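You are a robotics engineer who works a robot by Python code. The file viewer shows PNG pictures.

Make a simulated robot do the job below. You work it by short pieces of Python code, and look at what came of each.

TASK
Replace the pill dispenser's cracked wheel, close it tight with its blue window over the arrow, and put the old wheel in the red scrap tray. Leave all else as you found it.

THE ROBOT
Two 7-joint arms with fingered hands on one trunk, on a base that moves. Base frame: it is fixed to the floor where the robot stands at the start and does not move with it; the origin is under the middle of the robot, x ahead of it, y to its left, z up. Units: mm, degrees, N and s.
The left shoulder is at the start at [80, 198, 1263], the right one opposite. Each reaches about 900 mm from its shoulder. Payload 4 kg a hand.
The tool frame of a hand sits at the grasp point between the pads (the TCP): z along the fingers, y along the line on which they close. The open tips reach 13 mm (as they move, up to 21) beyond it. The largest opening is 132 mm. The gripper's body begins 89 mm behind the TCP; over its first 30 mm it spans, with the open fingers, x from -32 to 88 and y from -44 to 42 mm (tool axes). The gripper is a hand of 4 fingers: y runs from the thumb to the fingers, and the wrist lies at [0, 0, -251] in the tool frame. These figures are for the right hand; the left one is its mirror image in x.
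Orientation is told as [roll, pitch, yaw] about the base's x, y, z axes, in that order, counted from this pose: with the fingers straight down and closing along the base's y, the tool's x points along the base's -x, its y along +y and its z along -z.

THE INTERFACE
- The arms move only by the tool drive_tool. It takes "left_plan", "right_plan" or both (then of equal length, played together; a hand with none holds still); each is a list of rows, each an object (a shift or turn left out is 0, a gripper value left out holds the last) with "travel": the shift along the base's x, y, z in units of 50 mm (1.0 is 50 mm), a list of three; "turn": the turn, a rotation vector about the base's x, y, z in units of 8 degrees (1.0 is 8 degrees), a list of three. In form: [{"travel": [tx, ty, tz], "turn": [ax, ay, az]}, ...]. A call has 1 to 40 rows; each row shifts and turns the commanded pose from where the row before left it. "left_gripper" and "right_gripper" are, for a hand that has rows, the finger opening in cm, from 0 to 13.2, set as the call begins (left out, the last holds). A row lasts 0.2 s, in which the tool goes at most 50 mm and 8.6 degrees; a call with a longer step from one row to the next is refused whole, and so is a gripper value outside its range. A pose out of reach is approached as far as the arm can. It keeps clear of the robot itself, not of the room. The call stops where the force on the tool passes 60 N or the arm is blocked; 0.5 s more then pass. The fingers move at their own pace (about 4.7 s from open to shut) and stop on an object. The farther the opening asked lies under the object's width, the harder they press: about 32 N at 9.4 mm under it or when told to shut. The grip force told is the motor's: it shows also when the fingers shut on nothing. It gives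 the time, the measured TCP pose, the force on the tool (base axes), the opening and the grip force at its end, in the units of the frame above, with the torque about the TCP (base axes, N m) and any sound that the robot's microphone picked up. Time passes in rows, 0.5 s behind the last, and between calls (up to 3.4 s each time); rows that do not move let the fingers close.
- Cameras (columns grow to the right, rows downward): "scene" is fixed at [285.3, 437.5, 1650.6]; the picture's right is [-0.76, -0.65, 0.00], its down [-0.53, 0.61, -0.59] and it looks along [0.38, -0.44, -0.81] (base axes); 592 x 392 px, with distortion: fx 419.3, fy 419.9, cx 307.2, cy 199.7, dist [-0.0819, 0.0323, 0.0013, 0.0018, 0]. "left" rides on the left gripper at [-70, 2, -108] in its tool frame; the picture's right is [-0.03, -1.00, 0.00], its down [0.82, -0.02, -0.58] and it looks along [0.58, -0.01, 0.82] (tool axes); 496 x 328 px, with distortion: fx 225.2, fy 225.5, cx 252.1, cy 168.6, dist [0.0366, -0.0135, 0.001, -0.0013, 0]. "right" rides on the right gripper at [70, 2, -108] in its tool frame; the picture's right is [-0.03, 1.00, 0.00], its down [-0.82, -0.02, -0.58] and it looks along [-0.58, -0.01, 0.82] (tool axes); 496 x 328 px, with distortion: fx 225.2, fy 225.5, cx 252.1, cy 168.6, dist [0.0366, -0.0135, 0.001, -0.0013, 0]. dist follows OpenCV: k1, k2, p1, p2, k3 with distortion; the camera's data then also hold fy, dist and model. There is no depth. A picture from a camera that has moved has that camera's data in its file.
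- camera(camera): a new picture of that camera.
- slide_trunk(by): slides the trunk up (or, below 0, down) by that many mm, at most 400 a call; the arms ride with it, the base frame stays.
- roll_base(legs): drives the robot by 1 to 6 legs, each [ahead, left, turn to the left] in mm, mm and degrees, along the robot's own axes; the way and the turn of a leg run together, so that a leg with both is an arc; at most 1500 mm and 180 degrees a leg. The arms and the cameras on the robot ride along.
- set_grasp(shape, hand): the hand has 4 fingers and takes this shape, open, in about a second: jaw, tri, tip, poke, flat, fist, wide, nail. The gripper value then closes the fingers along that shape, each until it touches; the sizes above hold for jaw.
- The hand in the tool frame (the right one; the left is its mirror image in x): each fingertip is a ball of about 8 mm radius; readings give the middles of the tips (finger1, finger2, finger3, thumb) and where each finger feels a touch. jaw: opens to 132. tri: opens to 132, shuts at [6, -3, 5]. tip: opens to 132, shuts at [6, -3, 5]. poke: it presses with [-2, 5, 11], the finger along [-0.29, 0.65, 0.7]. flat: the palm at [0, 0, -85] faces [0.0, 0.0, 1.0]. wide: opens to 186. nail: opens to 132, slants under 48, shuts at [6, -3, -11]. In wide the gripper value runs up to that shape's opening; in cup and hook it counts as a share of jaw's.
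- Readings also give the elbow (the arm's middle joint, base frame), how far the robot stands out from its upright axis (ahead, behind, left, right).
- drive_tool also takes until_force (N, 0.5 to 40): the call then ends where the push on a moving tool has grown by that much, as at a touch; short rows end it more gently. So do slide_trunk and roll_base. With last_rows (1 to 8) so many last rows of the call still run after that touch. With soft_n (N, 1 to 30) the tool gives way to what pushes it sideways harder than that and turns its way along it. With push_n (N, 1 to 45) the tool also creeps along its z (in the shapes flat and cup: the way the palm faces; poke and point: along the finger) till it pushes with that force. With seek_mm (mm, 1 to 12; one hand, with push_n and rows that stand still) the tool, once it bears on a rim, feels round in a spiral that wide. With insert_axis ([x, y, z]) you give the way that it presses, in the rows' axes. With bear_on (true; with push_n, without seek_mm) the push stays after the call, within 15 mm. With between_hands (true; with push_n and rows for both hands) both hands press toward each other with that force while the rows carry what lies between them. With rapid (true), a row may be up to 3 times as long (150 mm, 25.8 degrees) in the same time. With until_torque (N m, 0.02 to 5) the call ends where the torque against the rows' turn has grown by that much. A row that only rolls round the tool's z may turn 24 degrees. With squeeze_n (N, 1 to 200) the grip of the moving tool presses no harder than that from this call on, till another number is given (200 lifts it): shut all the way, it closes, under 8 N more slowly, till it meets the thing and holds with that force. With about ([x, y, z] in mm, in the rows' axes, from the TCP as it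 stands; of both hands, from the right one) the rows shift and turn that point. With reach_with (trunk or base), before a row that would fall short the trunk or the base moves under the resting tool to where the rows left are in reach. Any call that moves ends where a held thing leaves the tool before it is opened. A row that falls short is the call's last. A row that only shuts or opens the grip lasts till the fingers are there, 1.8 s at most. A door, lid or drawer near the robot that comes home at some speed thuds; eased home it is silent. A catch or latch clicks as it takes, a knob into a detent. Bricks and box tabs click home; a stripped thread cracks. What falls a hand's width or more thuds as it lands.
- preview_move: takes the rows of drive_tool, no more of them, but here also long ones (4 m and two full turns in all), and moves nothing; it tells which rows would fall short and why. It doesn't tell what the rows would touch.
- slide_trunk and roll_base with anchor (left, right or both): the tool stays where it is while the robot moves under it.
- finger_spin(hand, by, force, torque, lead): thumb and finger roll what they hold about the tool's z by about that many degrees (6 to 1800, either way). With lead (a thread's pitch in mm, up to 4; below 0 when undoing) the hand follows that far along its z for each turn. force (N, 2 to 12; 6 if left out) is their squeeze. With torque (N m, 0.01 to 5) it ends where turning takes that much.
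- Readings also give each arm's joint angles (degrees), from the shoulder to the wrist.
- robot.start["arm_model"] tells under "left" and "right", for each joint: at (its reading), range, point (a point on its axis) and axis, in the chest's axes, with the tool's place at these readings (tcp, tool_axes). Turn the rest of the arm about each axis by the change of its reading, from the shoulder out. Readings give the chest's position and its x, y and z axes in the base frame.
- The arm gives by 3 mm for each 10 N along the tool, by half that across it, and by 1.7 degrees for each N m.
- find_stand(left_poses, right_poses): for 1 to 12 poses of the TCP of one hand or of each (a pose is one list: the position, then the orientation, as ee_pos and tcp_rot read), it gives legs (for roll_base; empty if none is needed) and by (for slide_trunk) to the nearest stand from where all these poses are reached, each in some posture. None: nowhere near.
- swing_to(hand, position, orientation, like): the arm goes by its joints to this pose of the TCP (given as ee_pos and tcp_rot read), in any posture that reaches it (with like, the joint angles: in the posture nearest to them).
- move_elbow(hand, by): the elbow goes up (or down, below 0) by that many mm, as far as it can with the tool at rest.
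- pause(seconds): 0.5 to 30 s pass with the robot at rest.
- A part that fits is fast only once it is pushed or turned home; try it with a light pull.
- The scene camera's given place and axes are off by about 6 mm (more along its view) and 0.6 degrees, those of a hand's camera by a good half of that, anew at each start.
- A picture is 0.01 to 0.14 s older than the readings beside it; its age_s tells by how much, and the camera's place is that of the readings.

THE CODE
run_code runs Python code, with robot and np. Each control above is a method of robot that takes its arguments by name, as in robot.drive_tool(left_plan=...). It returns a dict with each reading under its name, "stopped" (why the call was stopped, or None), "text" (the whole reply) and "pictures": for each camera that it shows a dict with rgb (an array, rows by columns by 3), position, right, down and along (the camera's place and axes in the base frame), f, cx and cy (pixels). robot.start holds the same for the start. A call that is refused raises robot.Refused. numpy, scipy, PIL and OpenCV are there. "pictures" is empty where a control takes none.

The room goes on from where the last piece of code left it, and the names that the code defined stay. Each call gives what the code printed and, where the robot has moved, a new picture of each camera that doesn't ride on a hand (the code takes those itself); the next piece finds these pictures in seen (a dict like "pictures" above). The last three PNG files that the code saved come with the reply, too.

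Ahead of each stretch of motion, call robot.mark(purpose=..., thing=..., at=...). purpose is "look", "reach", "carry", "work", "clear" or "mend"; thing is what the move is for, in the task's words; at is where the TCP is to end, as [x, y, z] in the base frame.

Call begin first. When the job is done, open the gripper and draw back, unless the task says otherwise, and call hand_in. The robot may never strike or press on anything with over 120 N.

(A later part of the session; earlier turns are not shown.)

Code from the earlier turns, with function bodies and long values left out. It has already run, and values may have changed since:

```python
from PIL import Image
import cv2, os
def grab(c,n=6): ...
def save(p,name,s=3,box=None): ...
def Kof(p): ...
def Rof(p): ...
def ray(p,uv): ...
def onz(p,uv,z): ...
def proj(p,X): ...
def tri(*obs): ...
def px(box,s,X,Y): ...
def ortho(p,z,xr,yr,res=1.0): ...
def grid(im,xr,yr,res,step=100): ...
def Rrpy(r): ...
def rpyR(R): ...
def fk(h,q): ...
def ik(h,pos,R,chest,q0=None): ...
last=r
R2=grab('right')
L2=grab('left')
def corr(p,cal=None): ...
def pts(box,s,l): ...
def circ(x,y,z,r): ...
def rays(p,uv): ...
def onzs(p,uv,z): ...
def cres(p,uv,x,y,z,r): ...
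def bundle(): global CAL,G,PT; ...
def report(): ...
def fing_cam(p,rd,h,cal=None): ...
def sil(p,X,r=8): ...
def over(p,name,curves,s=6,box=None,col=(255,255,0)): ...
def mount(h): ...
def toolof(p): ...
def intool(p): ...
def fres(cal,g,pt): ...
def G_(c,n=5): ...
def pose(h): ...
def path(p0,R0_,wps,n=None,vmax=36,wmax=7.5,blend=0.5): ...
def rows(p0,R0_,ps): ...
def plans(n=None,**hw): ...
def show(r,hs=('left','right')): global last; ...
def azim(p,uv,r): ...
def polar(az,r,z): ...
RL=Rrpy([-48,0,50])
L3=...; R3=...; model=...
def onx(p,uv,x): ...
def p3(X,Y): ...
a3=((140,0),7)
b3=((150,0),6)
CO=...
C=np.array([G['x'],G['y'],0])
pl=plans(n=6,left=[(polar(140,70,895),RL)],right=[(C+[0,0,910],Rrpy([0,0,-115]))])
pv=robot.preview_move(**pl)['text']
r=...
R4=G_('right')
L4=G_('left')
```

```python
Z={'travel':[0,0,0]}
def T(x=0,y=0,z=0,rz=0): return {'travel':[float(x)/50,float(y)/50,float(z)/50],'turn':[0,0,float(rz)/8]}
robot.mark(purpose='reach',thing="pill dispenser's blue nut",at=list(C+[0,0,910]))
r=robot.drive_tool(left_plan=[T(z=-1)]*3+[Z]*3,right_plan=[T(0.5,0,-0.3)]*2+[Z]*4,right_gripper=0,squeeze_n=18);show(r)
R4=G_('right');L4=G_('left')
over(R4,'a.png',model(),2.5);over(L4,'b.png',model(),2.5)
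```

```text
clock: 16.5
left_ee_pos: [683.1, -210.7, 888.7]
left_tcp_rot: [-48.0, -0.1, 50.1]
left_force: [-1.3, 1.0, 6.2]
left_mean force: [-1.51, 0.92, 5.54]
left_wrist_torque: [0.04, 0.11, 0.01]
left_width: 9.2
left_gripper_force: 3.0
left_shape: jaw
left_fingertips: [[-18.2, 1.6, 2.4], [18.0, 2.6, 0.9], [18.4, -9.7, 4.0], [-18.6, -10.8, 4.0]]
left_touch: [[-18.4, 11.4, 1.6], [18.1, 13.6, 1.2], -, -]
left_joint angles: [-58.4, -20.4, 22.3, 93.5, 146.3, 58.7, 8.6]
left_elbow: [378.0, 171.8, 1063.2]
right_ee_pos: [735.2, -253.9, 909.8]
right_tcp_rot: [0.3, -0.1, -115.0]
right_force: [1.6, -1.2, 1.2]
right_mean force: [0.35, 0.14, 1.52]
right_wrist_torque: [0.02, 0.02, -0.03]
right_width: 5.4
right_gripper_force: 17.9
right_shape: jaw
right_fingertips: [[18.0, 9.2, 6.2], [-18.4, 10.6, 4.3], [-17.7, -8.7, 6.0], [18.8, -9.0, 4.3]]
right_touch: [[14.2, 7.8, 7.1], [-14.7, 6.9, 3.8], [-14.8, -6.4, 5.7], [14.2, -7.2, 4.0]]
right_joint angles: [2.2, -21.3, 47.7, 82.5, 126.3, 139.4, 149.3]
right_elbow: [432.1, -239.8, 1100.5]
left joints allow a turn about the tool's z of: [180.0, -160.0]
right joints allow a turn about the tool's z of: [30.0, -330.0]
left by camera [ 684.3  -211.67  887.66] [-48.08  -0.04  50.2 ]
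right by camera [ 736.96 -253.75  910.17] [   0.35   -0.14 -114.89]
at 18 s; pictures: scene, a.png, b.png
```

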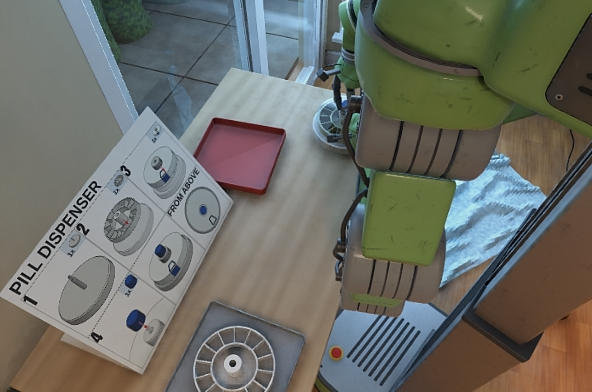

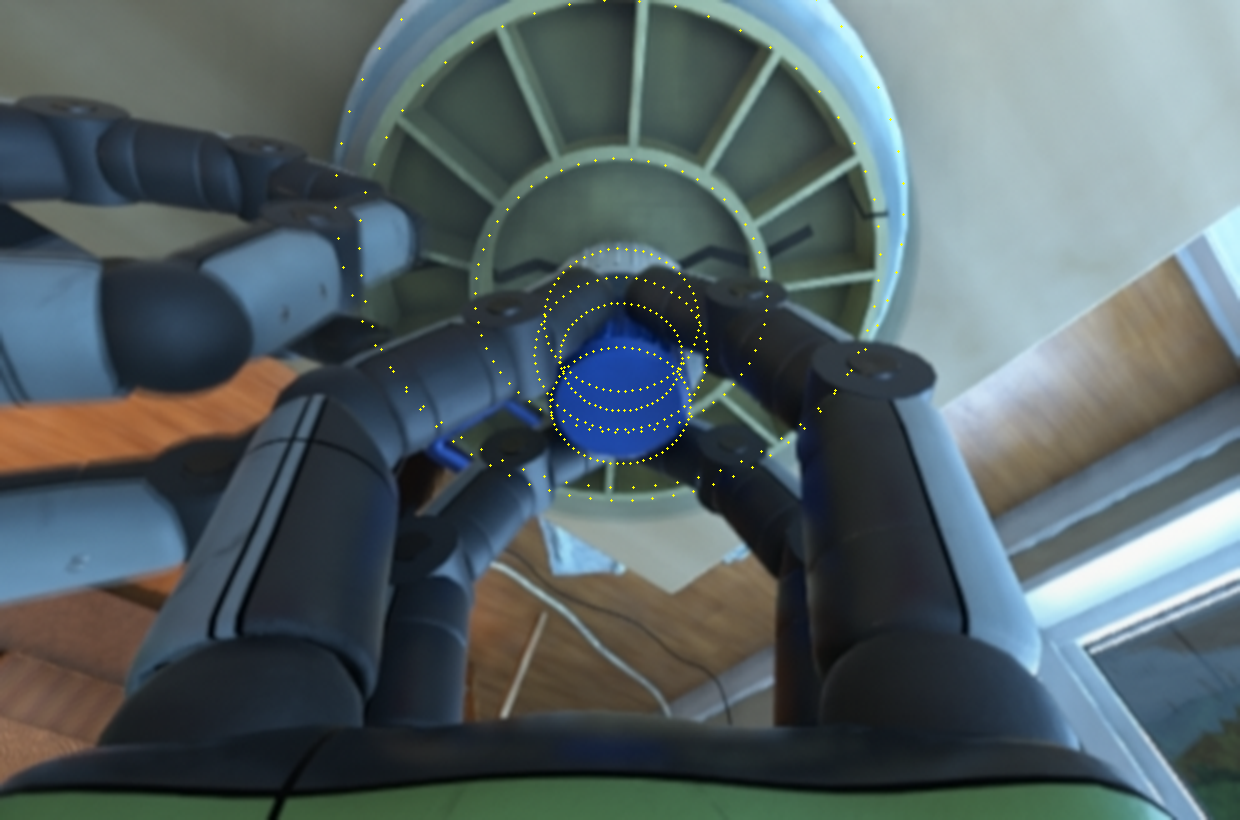

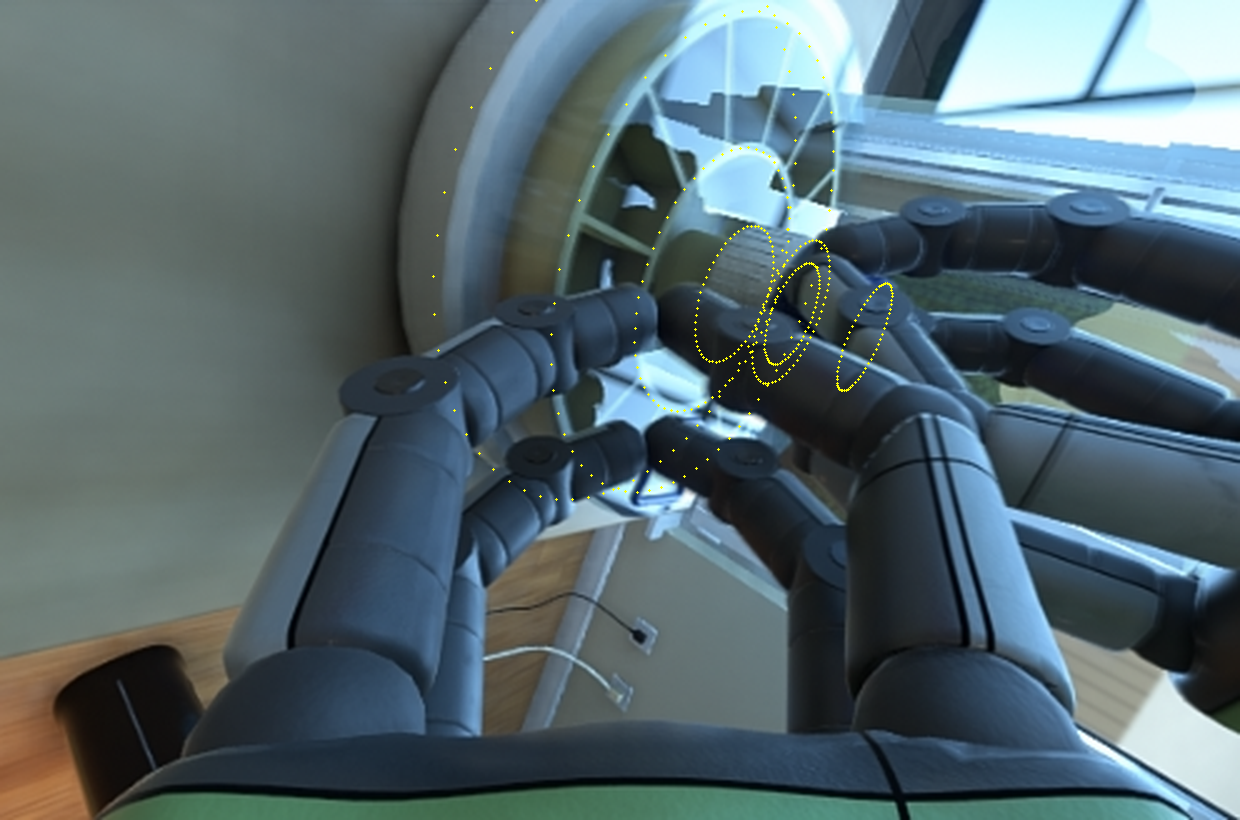

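```python
def spokes(p,c=None,z=None,rr=(48,70),n=14,az=None):
    c=C if c is None else c; z=G['zw'] if z is None else z
    q=corr(p);g=cv2.cvtColor(p['rgb'],cv2.COLOR_RGB2GRAY).astype(np.float32)
    A=np.arange(0,360,0.25);Rr=np.arange(*rr,1.)
    X=np.stack([c[0]+np.outer(Rr,np.cos(np.radians(A))),c[1]+np.outer(Rr,np.sin(np.radians(A))),np.full((len(Rr),len(A)),z)],-1)
    uv=proj(q,X.reshape(-1,3)).reshape(len(Rr),len(A),2).astype(np.float32)
    I=cv2.remap(g,uv[...,0],uv[...,1],cv2.INTER_LINEAR)
    ridge=np.minimum(I-np.roll(I,10,1),I-np.roll(I,-10,1)).clip(0).mean(0)
    return (np.degrees(np.angle((ridge**2*np.exp(1j*n*np.radians(A))).sum()))/n)%(360/n)
print([round(spokes(p),1) for p in (R2,L2,R3,L3,R4,L4)])
robot.mark(purpose='work',thing="pill dispenser's blue nut (unscrew)",at=list(C+[0,0,912]))
r=robot.drive_tool(right_plan=[T(z=0.03,rz=4),T(z=0.06,rz=8)]+[T(z=0.08,rz=11)]*3,until_torque=0.7);show(r)
R5=G_('right');L5=G_('left');print([round(spokes(p),1) for p in (R5,L5)])
over(R5,'a.png',model(),2.5);over(L5,'b.png',model(),2.5)
```

```text
[7.5, 7.9, 7.9, 8.2, 8.6, 7.0]
clock: 19.1
left_ee_pos: [683.3, -211.6, 888.0]
left_tcp_rot: [-47.9, 0.0, 50.1]
left_force: [0.1, -0.2, 3.9]
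left_wrist_torque: [0.0, 0.04, 0.03]
left_width: 13.3
left_gripper_force: 18.1
left_shape: jaw
left_fingertips: [[-18.0, 1.8, 1.4], [18.2, 3.1, 0.5], [18.2, -10.3, 3.2], [-18.1, -11.0, 3.5]]
left_touch: [-, [18.5, 8.2, 0.0], -, -]
left_joint angles: [-58.4, -20.4, 22.2, 93.4, 146.4, 58.6, 8.5]
left_elbow: [378.0, 171.8, 1063.2]
right_ee_pos: [736.1, -253.2, 909.9]
right_tcp_rot: [0.2, 0.1, -69.7]
right_force: [0.1, -1.3, -0.1]
right_wrist_torque: [-0.01, 0.02, -0.05]
right_width: 4.7
right_gripper_force: 17.9
right_shape: jaw
right_fingertips: [[18.6, 10.8, 4.9], [-18.1, 9.1, 3.5], [-18.1, -7.7, 4.6], [18.8, -6.9, 3.3]]
right_touch: [[13.8, 7.5, 5.4], [-14.8, 6.3, 4.3], [-13.5, -5.8, 7.3], [15.6, -4.8, 3.0]]
right_joint angles: [2.4, -24.4, 53.7, 77.8, 128.9, 136.0, 106.3]
right_elbow: [431.2, -240.1, 1106.2]
right joints allow a turn about the tool's z of: [70.0, -290.0]
left by camera [ 684.21 -212.5   885.99] [-47.98  -0.15  50.15]
right by camera [ 737.27 -256.32  911.18] [  0.2   -0.07 -69.79]
[7.0, 8.5]
at 20 s; pictures: scene, a.png, b.png
```

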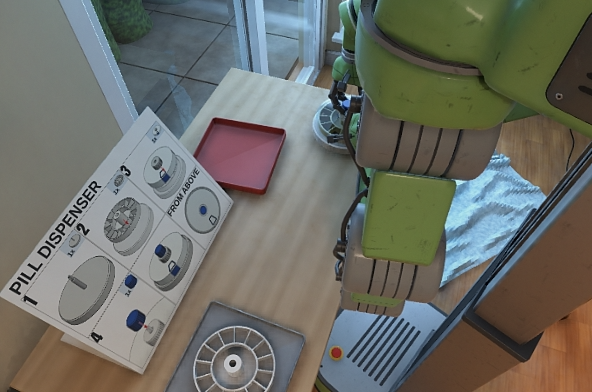

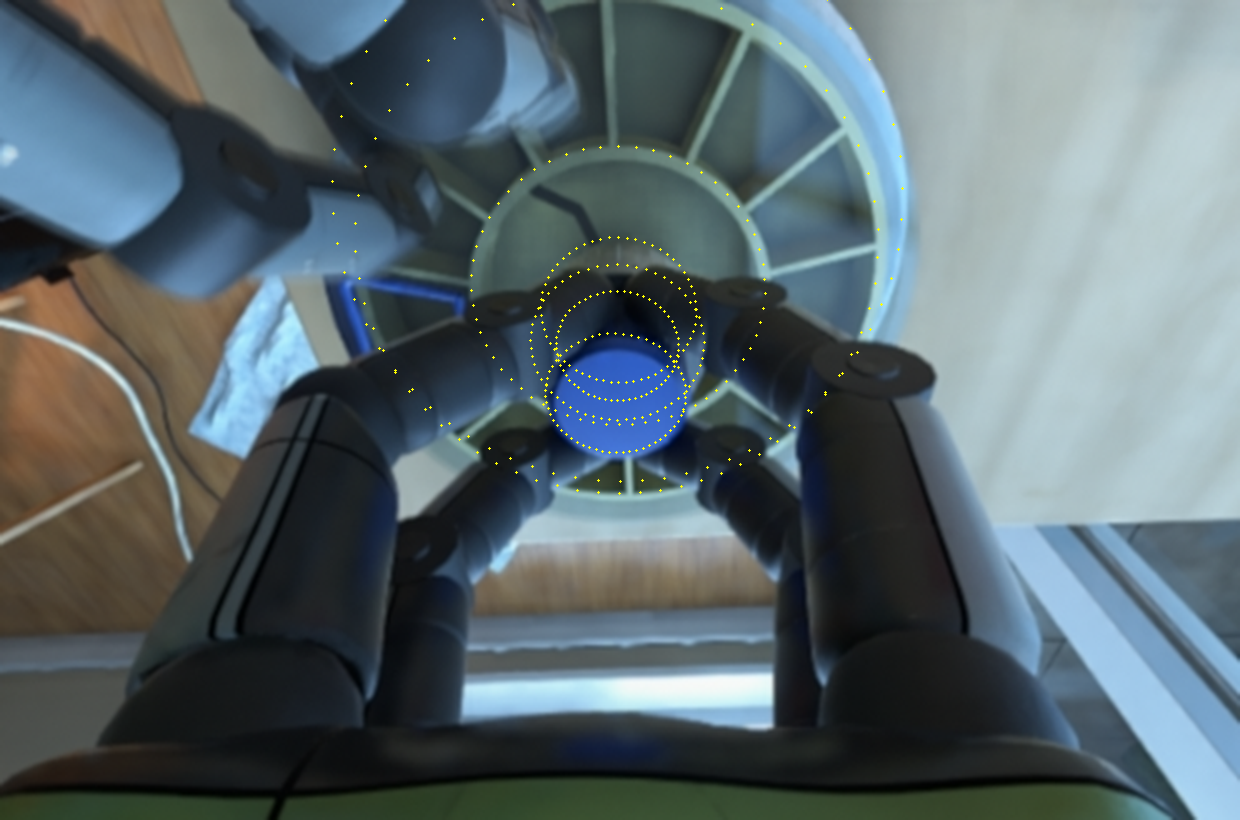

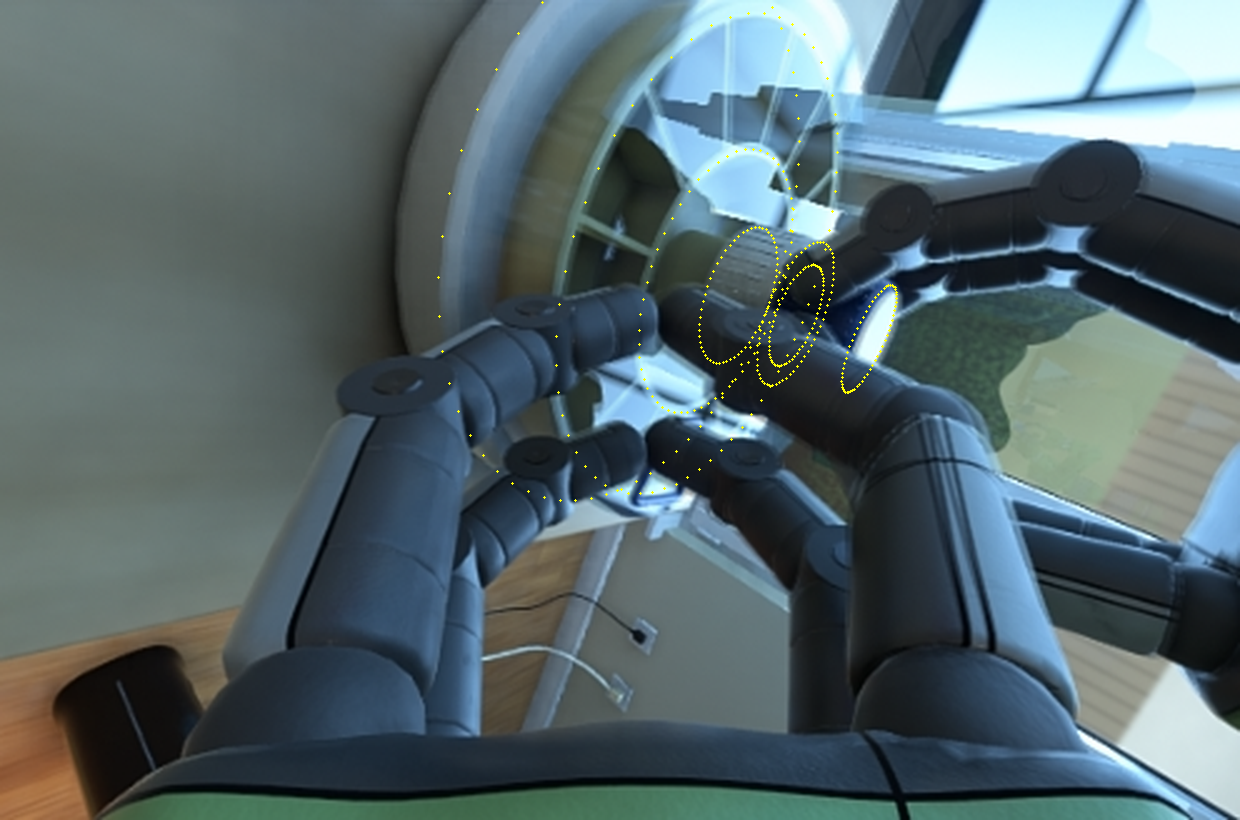

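```python
def spin(deg,dz=0,step=20):
    n=int(np.ceil(abs(deg)/step+1));w=np.ones(n);w[0]=w[-1]=.5;w/=w.sum()
    return [T(z=dz*k,rz=deg*k) for k in w]
pl=spin(270,2.0)
pv=robot.preview_move(right_plan=pl)['text'];print(pv)
if 'short' not in pv:
    r=robot.drive_tool(right_plan=pl,until_torque=0.7);show(r)
    R5=G_('right');L5=G_('left');print([round(spokes(p),1) for p in (R5,L5)])
    over(R5,'a.png',model(),2.5);over(L5,'b.png',model(),2.5)
```

```text
every row is in reach
right fingertips at the last pose, as now bent (base frame): [[757.0, -257.0, 907.0], [722.0, -269.0, 908.0], [717.0, -253.0, 907.0], [751.0, -240.0, 908.0]]
clock: 25.8
left_ee_pos: [682.9, -210.5, 885.7]
left_tcp_rot: [-47.8, -0.1, 50.2]
left_force: [-2.0, -0.3, 2.4]
left_wrist_torque: [0.05, 0.02, 0.01]
left_width: 12.6
left_gripper_force: 7.0
left_shape: jaw
left_fingertips: [[-18.5, 0.7, 0.8], [17.5, 2.4, -1.4], [17.4, -8.4, 2.1], [-17.7, -9.3, 1.6]]
left_joint angles: [-58.4, -18.9, 19.2, 95.4, 146.3, 59.2, 8.2]
left_elbow: [377.4, 169.7, 1060.9]
right_ee_pos: [736.2, -252.8, 910.8]
right_tcp_rot: [0.1, -0.3, -159.6]
right_force: [1.2, 0.3, -2.3]
right_wrist_torque: [0.04, -0.02, -0.02]
right_width: 4.8
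right_gripper_force: 17.9
right_shape: jaw
right_fingertips: [[18.6, 10.8, 4.9], [-18.1, 9.1, 3.5], [-18.1, -7.7, 4.6], [18.8, -6.9, 3.3]]
right_touch: [[13.9, 7.5, 7.4], [-14.2, 6.7, 4.8], [-14.5, -5.6, 6.9], [15.4, -5.7, 3.6]]
right_joint angles: [2.2, -39.3, 86.0, 49.1, 140.0, 118.0, -152.3]
right_elbow: [427.2, -242.0, 1169.2]
right joints allow a turn about the tool's z of: [350.0, -20.0]
left by camera [ 683.29 -211.44  885.3 ] [-47.85  -0.23  50.07]
right by camera [ 737.83 -255.38  910.58] [   0.11   -0.23 -159.56]
[7.8, 9.0]
at 27 s; pictures: scene, a.png, b.png
```

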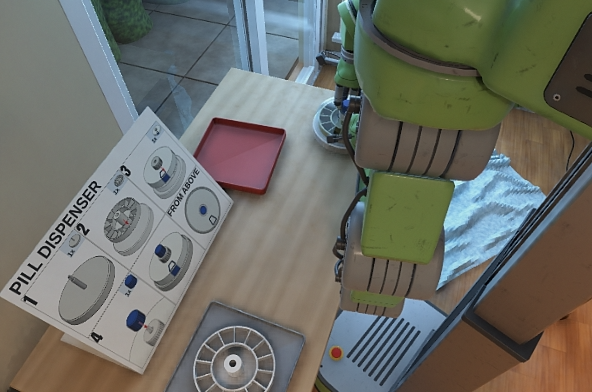

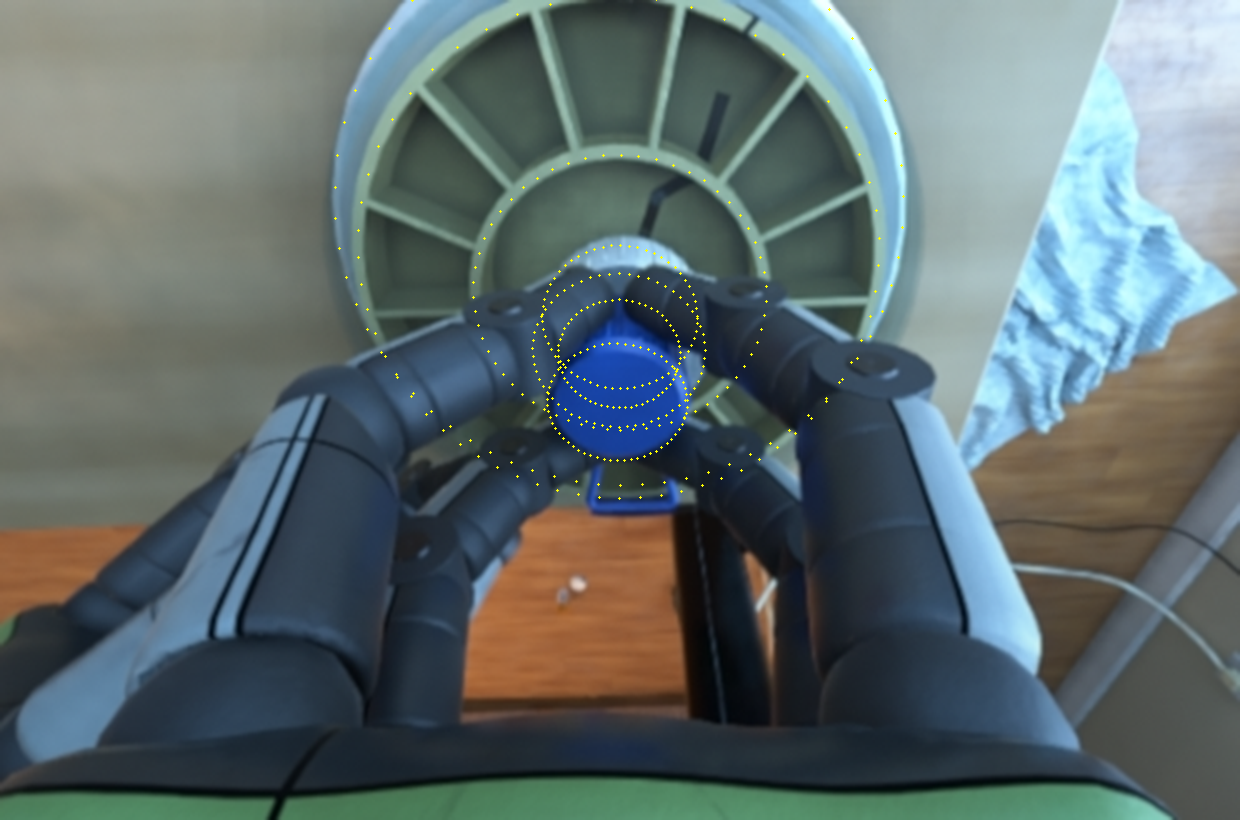

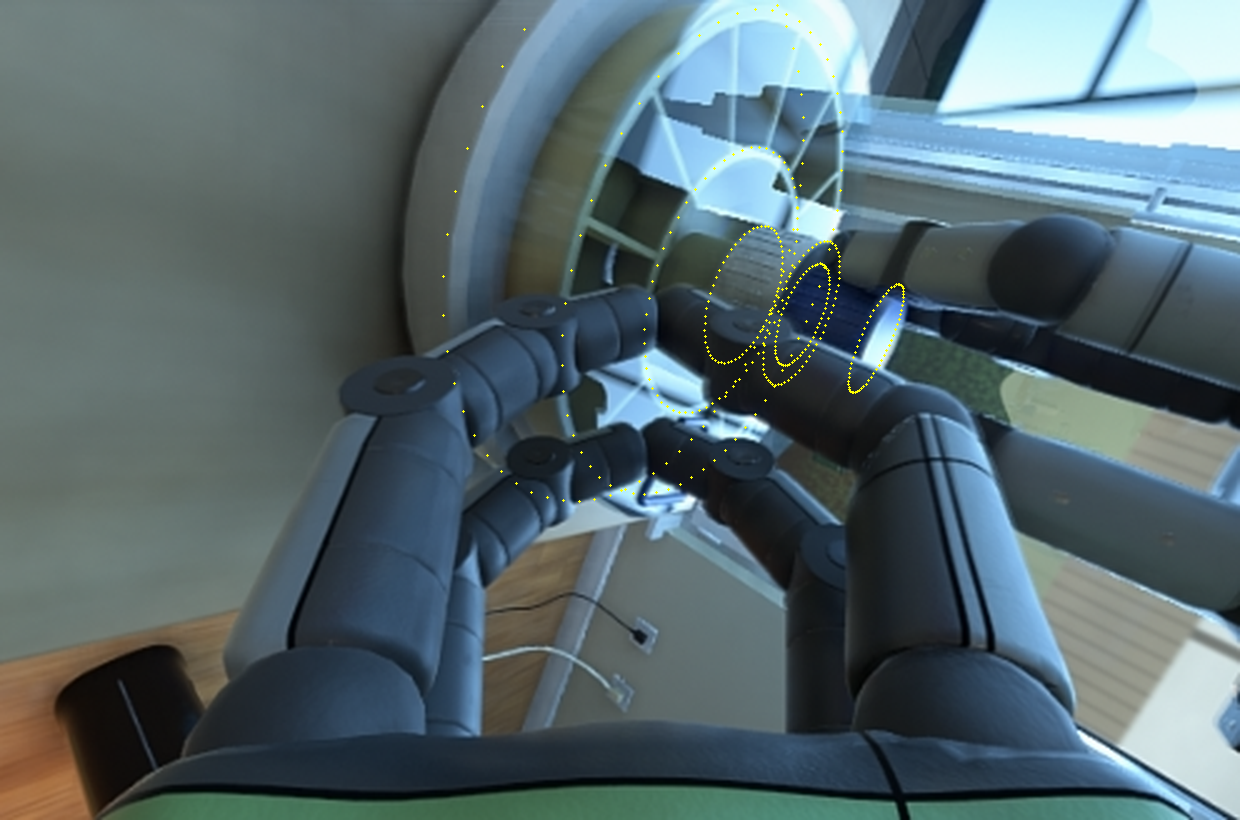

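```python
def brief(r,hs=('left','right')):
    global last;last=r
    print('t',r['clock'],'stopped',r['stopped'])
    for l in r['text'].split('\n'):
        if not l.startswith(('left_','right_','chest','stands','trunk travel','robot x','clock','left joints','right joints')): print('  ',l)
    for h in hs:
        print('  ',h,r[h+'_ee_pos'],r[h+'_tcp_rot'],'F',r.get(h+'_mean force',r[h+'_force']),'M',r[h+'_wrist_torque'],'w',r[h+'_width'],r[h+'_gripper_force'],'J7',r[h+'_joint angles'][6])
def undo_stroke(back=320,fw=320,dz=2.4,down=0.8):
    r=robot.drive_tool(right_plan=[Z]+spin(-back,-down,23),right_gripper=2.4);brief(r)
    if r['stopped']: return r
    r=robot.drive_tool(right_plan=[Z],right_gripper=0,squeeze_n=18);brief(r,['right']);print(r.get('right_touch'))
    if r['stopped']: return r
    r=robot.drive_tool(right_plan=spin(fw,dz,22)+[Z]*2,until_torque=0.7);brief(r)
    return r
turned=315
r=undo_stroke();turned+=320
R6=G_('right');L6=G_('left');print([round(spokes(p),1) for p in (R6,L6)])
over(R6,'a.png',model(),2.5)
Image.fromarray(np.hstack([over(p,None,[],8,(275,80,375,170)) for p in (L5,L6)])).save('b.png')
```

```text
t 33.4 stopped None
   left [682.9, -212.2, 887.4] [-48.0, -0.1, 50.1] F [0.4, 1.6, 4.2] M [-0.06, 0.03, 0.02] w 12.9 3.9 J7 8.4
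   right [736.2, -252.7, 911.1] [0.1, -0.1, -120.2] F [1.1, -0.2, 0.6] M [0.08, 0.07, 0.01] w 24.4 0.1 J7 148.8
t 35.0 stopped None
   right [736.1, -253.3, 909.5] [0.1, 0.0, -120.0] F [1.09, -0.79, 0.3] M [-0.07, -0.02, -0.05] w 8.0 18.0 J7 149.0
[[13.5, 6.4, 5.9], [-14.1, 7.1, 4.9], [-13.6, -6.7, 4.7], [15.0, -5.0, 3.1]]
t 39.2 stopped None
   left [684.7, -211.4, 887.9] [-48.0, 0.0, 50.2] F [-0.68, 0.93, 3.79] M [0.07, 0.06, -0.03] w 14.1 5.3 J7 8.2
   right [736.6, -254.5, 911.3] [0.2, -0.2, -160.0] F [0.42, -1.9, -3.56] M [-0.05, 0.02, -0.03] w 7.0 17.8 J7 -152.5
[8.1, 6.6]
at 40 s; pictures: scene, a.png, b.png
```

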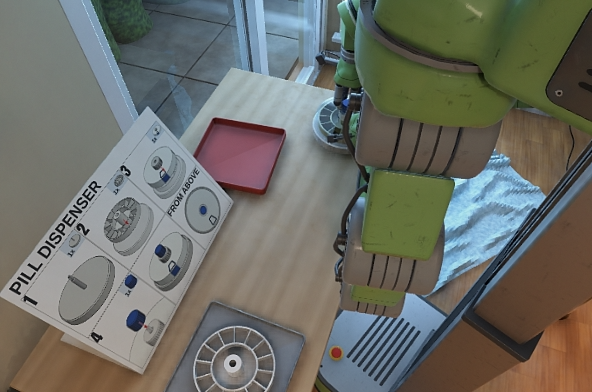

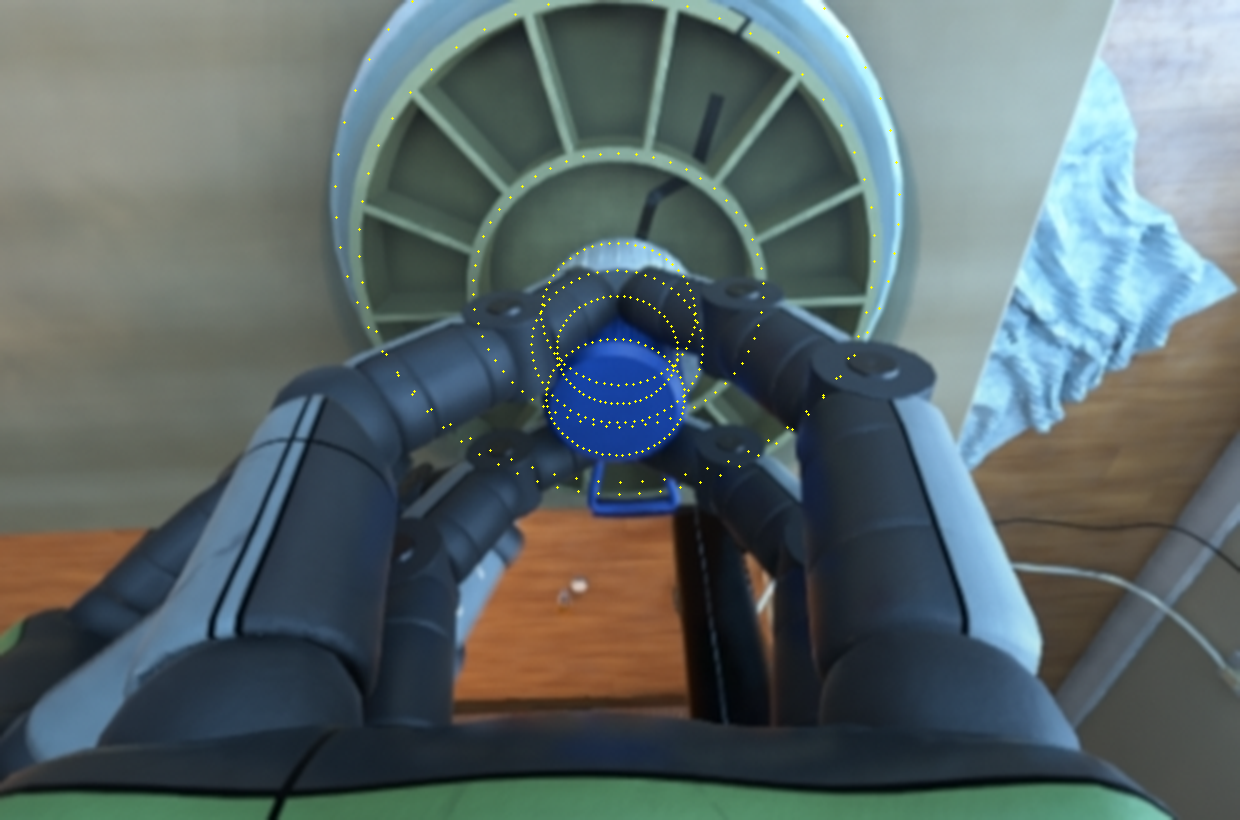

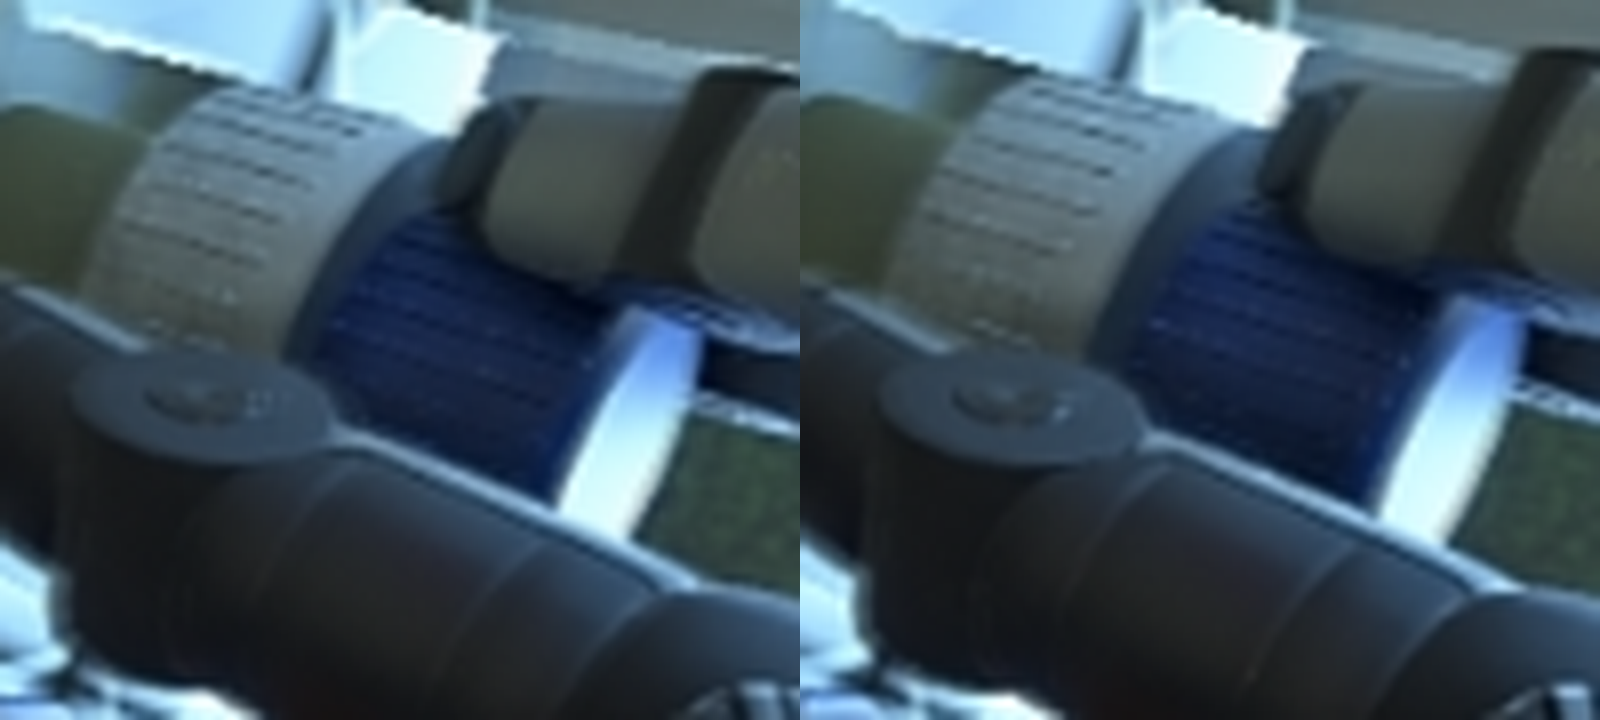

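```python
r=undo_stroke(dz=2.2,down=1.0);turned+=320
R7=G_('right');L7=G_('left');print([round(spokes(p),1) for p in (R7,L7)])
over(R7,'a.png',model(),2)
Image.fromarray(np.hstack([over(p,None,[],8,(275,80,375,170)) for p in (L6,L7)])).save('b.png')
```

```text
t 46.9 stopped None
   left [683.5, -211.5, 887.8] [-48.0, 0.0, 50.2] F [-2.6, 1.0, 3.1] M [-0.02, 0.07, 0.05] w 12.0 18.2 J7 8.3
   right [736.2, -254.6, 912.2] [0.0, -0.3, -119.9] F [-0.3, 0.9, 0.0] M [-0.01, 0.0, 0.03] w 23.3 0.0 J7 147.6
t 48.5 stopped None
   right [736.7, -254.5, 910.5] [0.1, -0.3, -119.6] F [0.34, 0.51, 0.25] M [0.01, -0.05, 0.0] w 6.7 12.8 J7 147.4
[[14.6, 9.7, 5.2], [-14.5, 6.9, 3.5], [-12.3, -6.7, 4.3], [14.8, -6.9, 5.0]]
t 52.6 stopped None
   left [683.6, -211.0, 885.6] [-47.8, -0.1, 50.2] F [-0.54, 1.36, 4.32] M [0.05, 0.03, 0.0] w 12.7 7.1 J7 8.1
   right [736.9, -254.3, 911.4] [0.1, 0.0, -159.9] F [-0.52, -1.62, -0.04] M [-0.02, 0.02, 0.0] w 5.5 12.2 J7 -153.4
[7.8, 8.8]
at 54 s; pictures: scene, a.png, b.png
```

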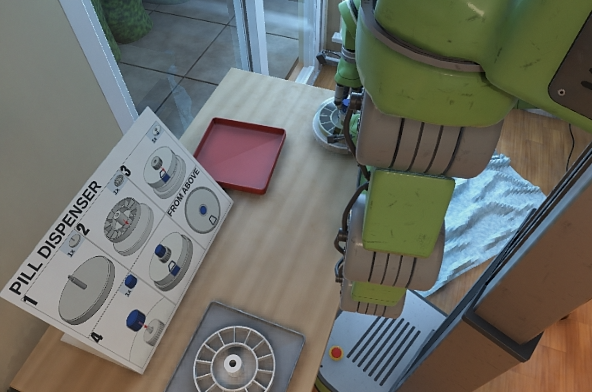

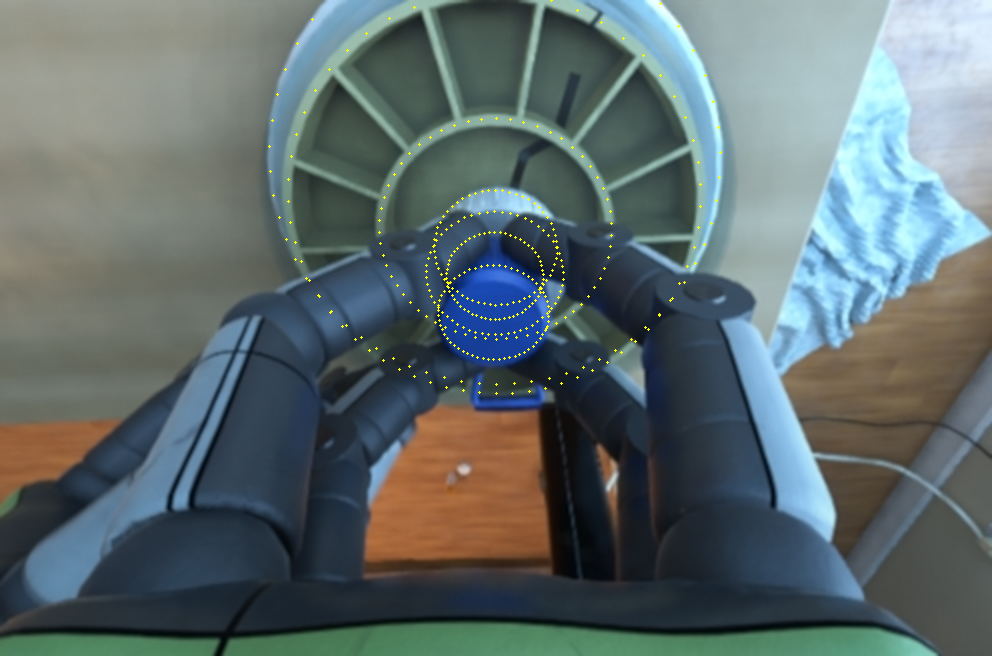

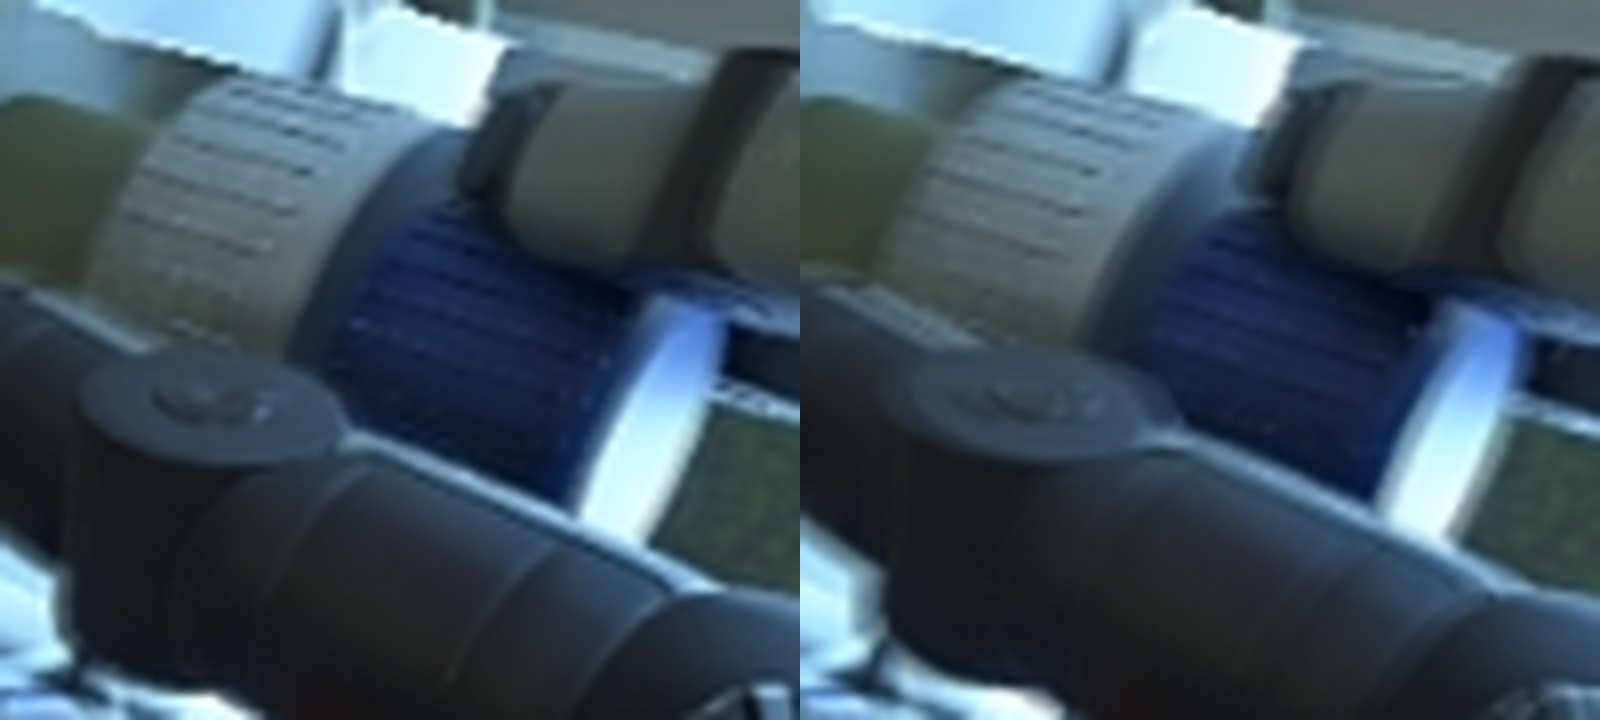

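```python
robot.mark(purpose='carry',thing="pill dispenser's blue nut",at=list(C+[0,0,938]))
r=robot.drive_tool(right_plan=[T(z=1)]*4+[T(z=2)]*2+[T(z=4.5)]*4,until_force=3.5);brief(r)
R8=G_('right');L8=G_('left')
over(R8,'a.png',model(),2)
over(L8,'b.png',[],8,(265,70,425,180))
```

```text
t 54.9 stopped stopped in row 3 (right hand): the force on the tool changed by as much as was asked; the commanded pose now lies on the row's line, as far along as the tool got
   stopped in row 3 (right hand): the force on the tool changed by as much as was asked; the commanded pose now lies on the row's line, as far along as the tool got
   left [682.9, -211.1, 888.4] [-48.0, -0.1, 50.3] F [0.0, -0.3, 4.6] M [-0.01, 0.06, -0.03] w 11.7 3.5 J7 7.9
   right [736.9, -254.3, 911.4] [0.1, 0.0, -159.9] F [-1.2, -0.4, 0.3] M [-0.06, 0.06, -0.01] w 5.5 17.3 J7 -153.3
at 56 s; pictures: scene, a.png, b.png
```

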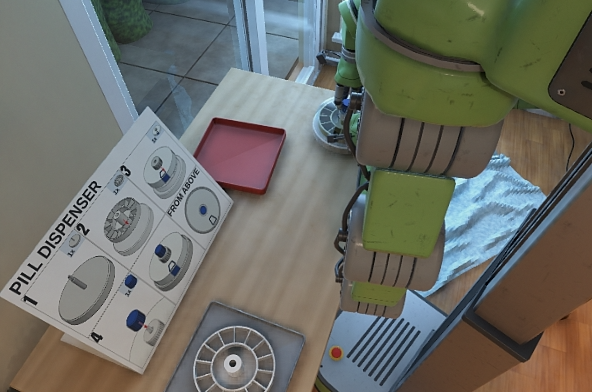

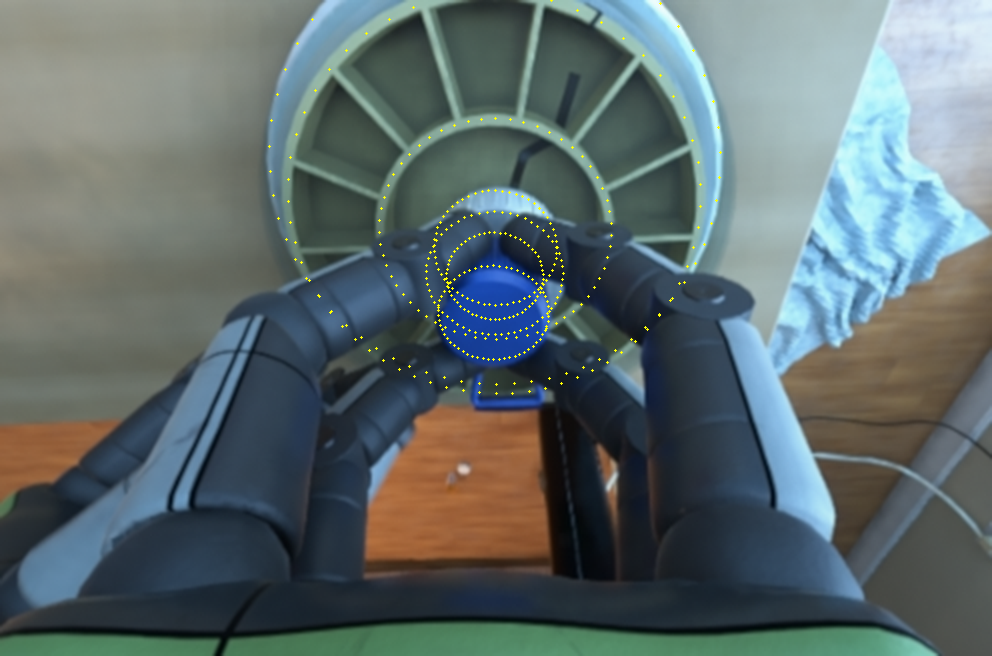

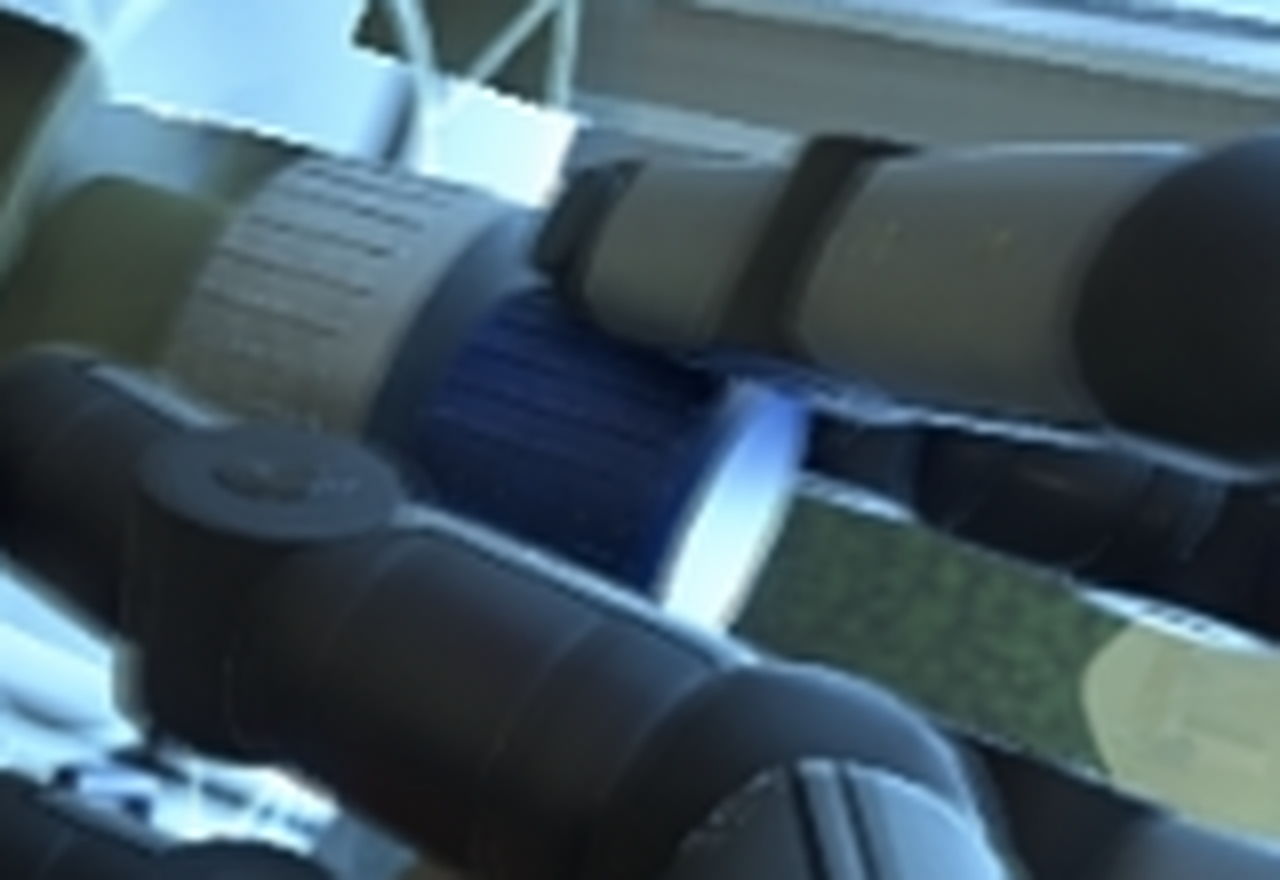

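```python
robot.mark(purpose='work',thing="pill dispenser's blue nut (unscrew)",at=list(C+[0,0,915]))
r=undo_stroke(dz=3.2,down=-0.5);turned+=320
R9=G_('right');L9=G_('left');print([round(spokes(p),1) for p in (R9,L9)])
over(R9,'a.png',model(),2)
Image.fromarray(np.hstack([over(p,None,[],8,(275,80,375,170)) for p in (L8,L9)])).save('b.png')
```

```text
t 60.4 stopped None
   left [682.4, -211.3, 887.2] [-47.9, -0.1, 50.1] F [-0.7, -0.1, 2.1] M [0.02, -0.02, -0.02] w 10.5 2.9 J7 8.0
   right [736.7, -254.0, 911.6] [0.0, -0.3, -120.2] F [0.5, 0.1, 0.2] M [0.01, 0.0, 0.0] w 26.6 0.0 J7 147.4
t 62.9 stopped None
   right [736.1, -254.7, 911.5] [0.1, -0.3, -120.0] F [0.41, -0.51, 0.2] M [-0.02, 0.02, -0.01] w 8.9 12.5 J7 147.4
[[13.2, 7.6, 3.7], [-14.2, 6.7, 3.9], [-14.1, -5.4, 3.5], [13.5, -5.3, 3.0]]
t 67.8 stopped None
   left [682.0, -211.8, 887.6] [-47.9, -0.1, 50.1] F [-0.46, 0.34, 2.55] M [0.01, 0.03, -0.03] w 11.2 2.9 J7 7.9
   right [734.5, -255.4, 916.5] [0.1, -0.3, -160.3] F [0.17, -0.1, -0.15] M [0.02, 0.02, -0.02] w 8.8 18.3 J7 -153.4
[8.2, 6.5]
at 69 s; pictures: scene, a.png, b.png
```

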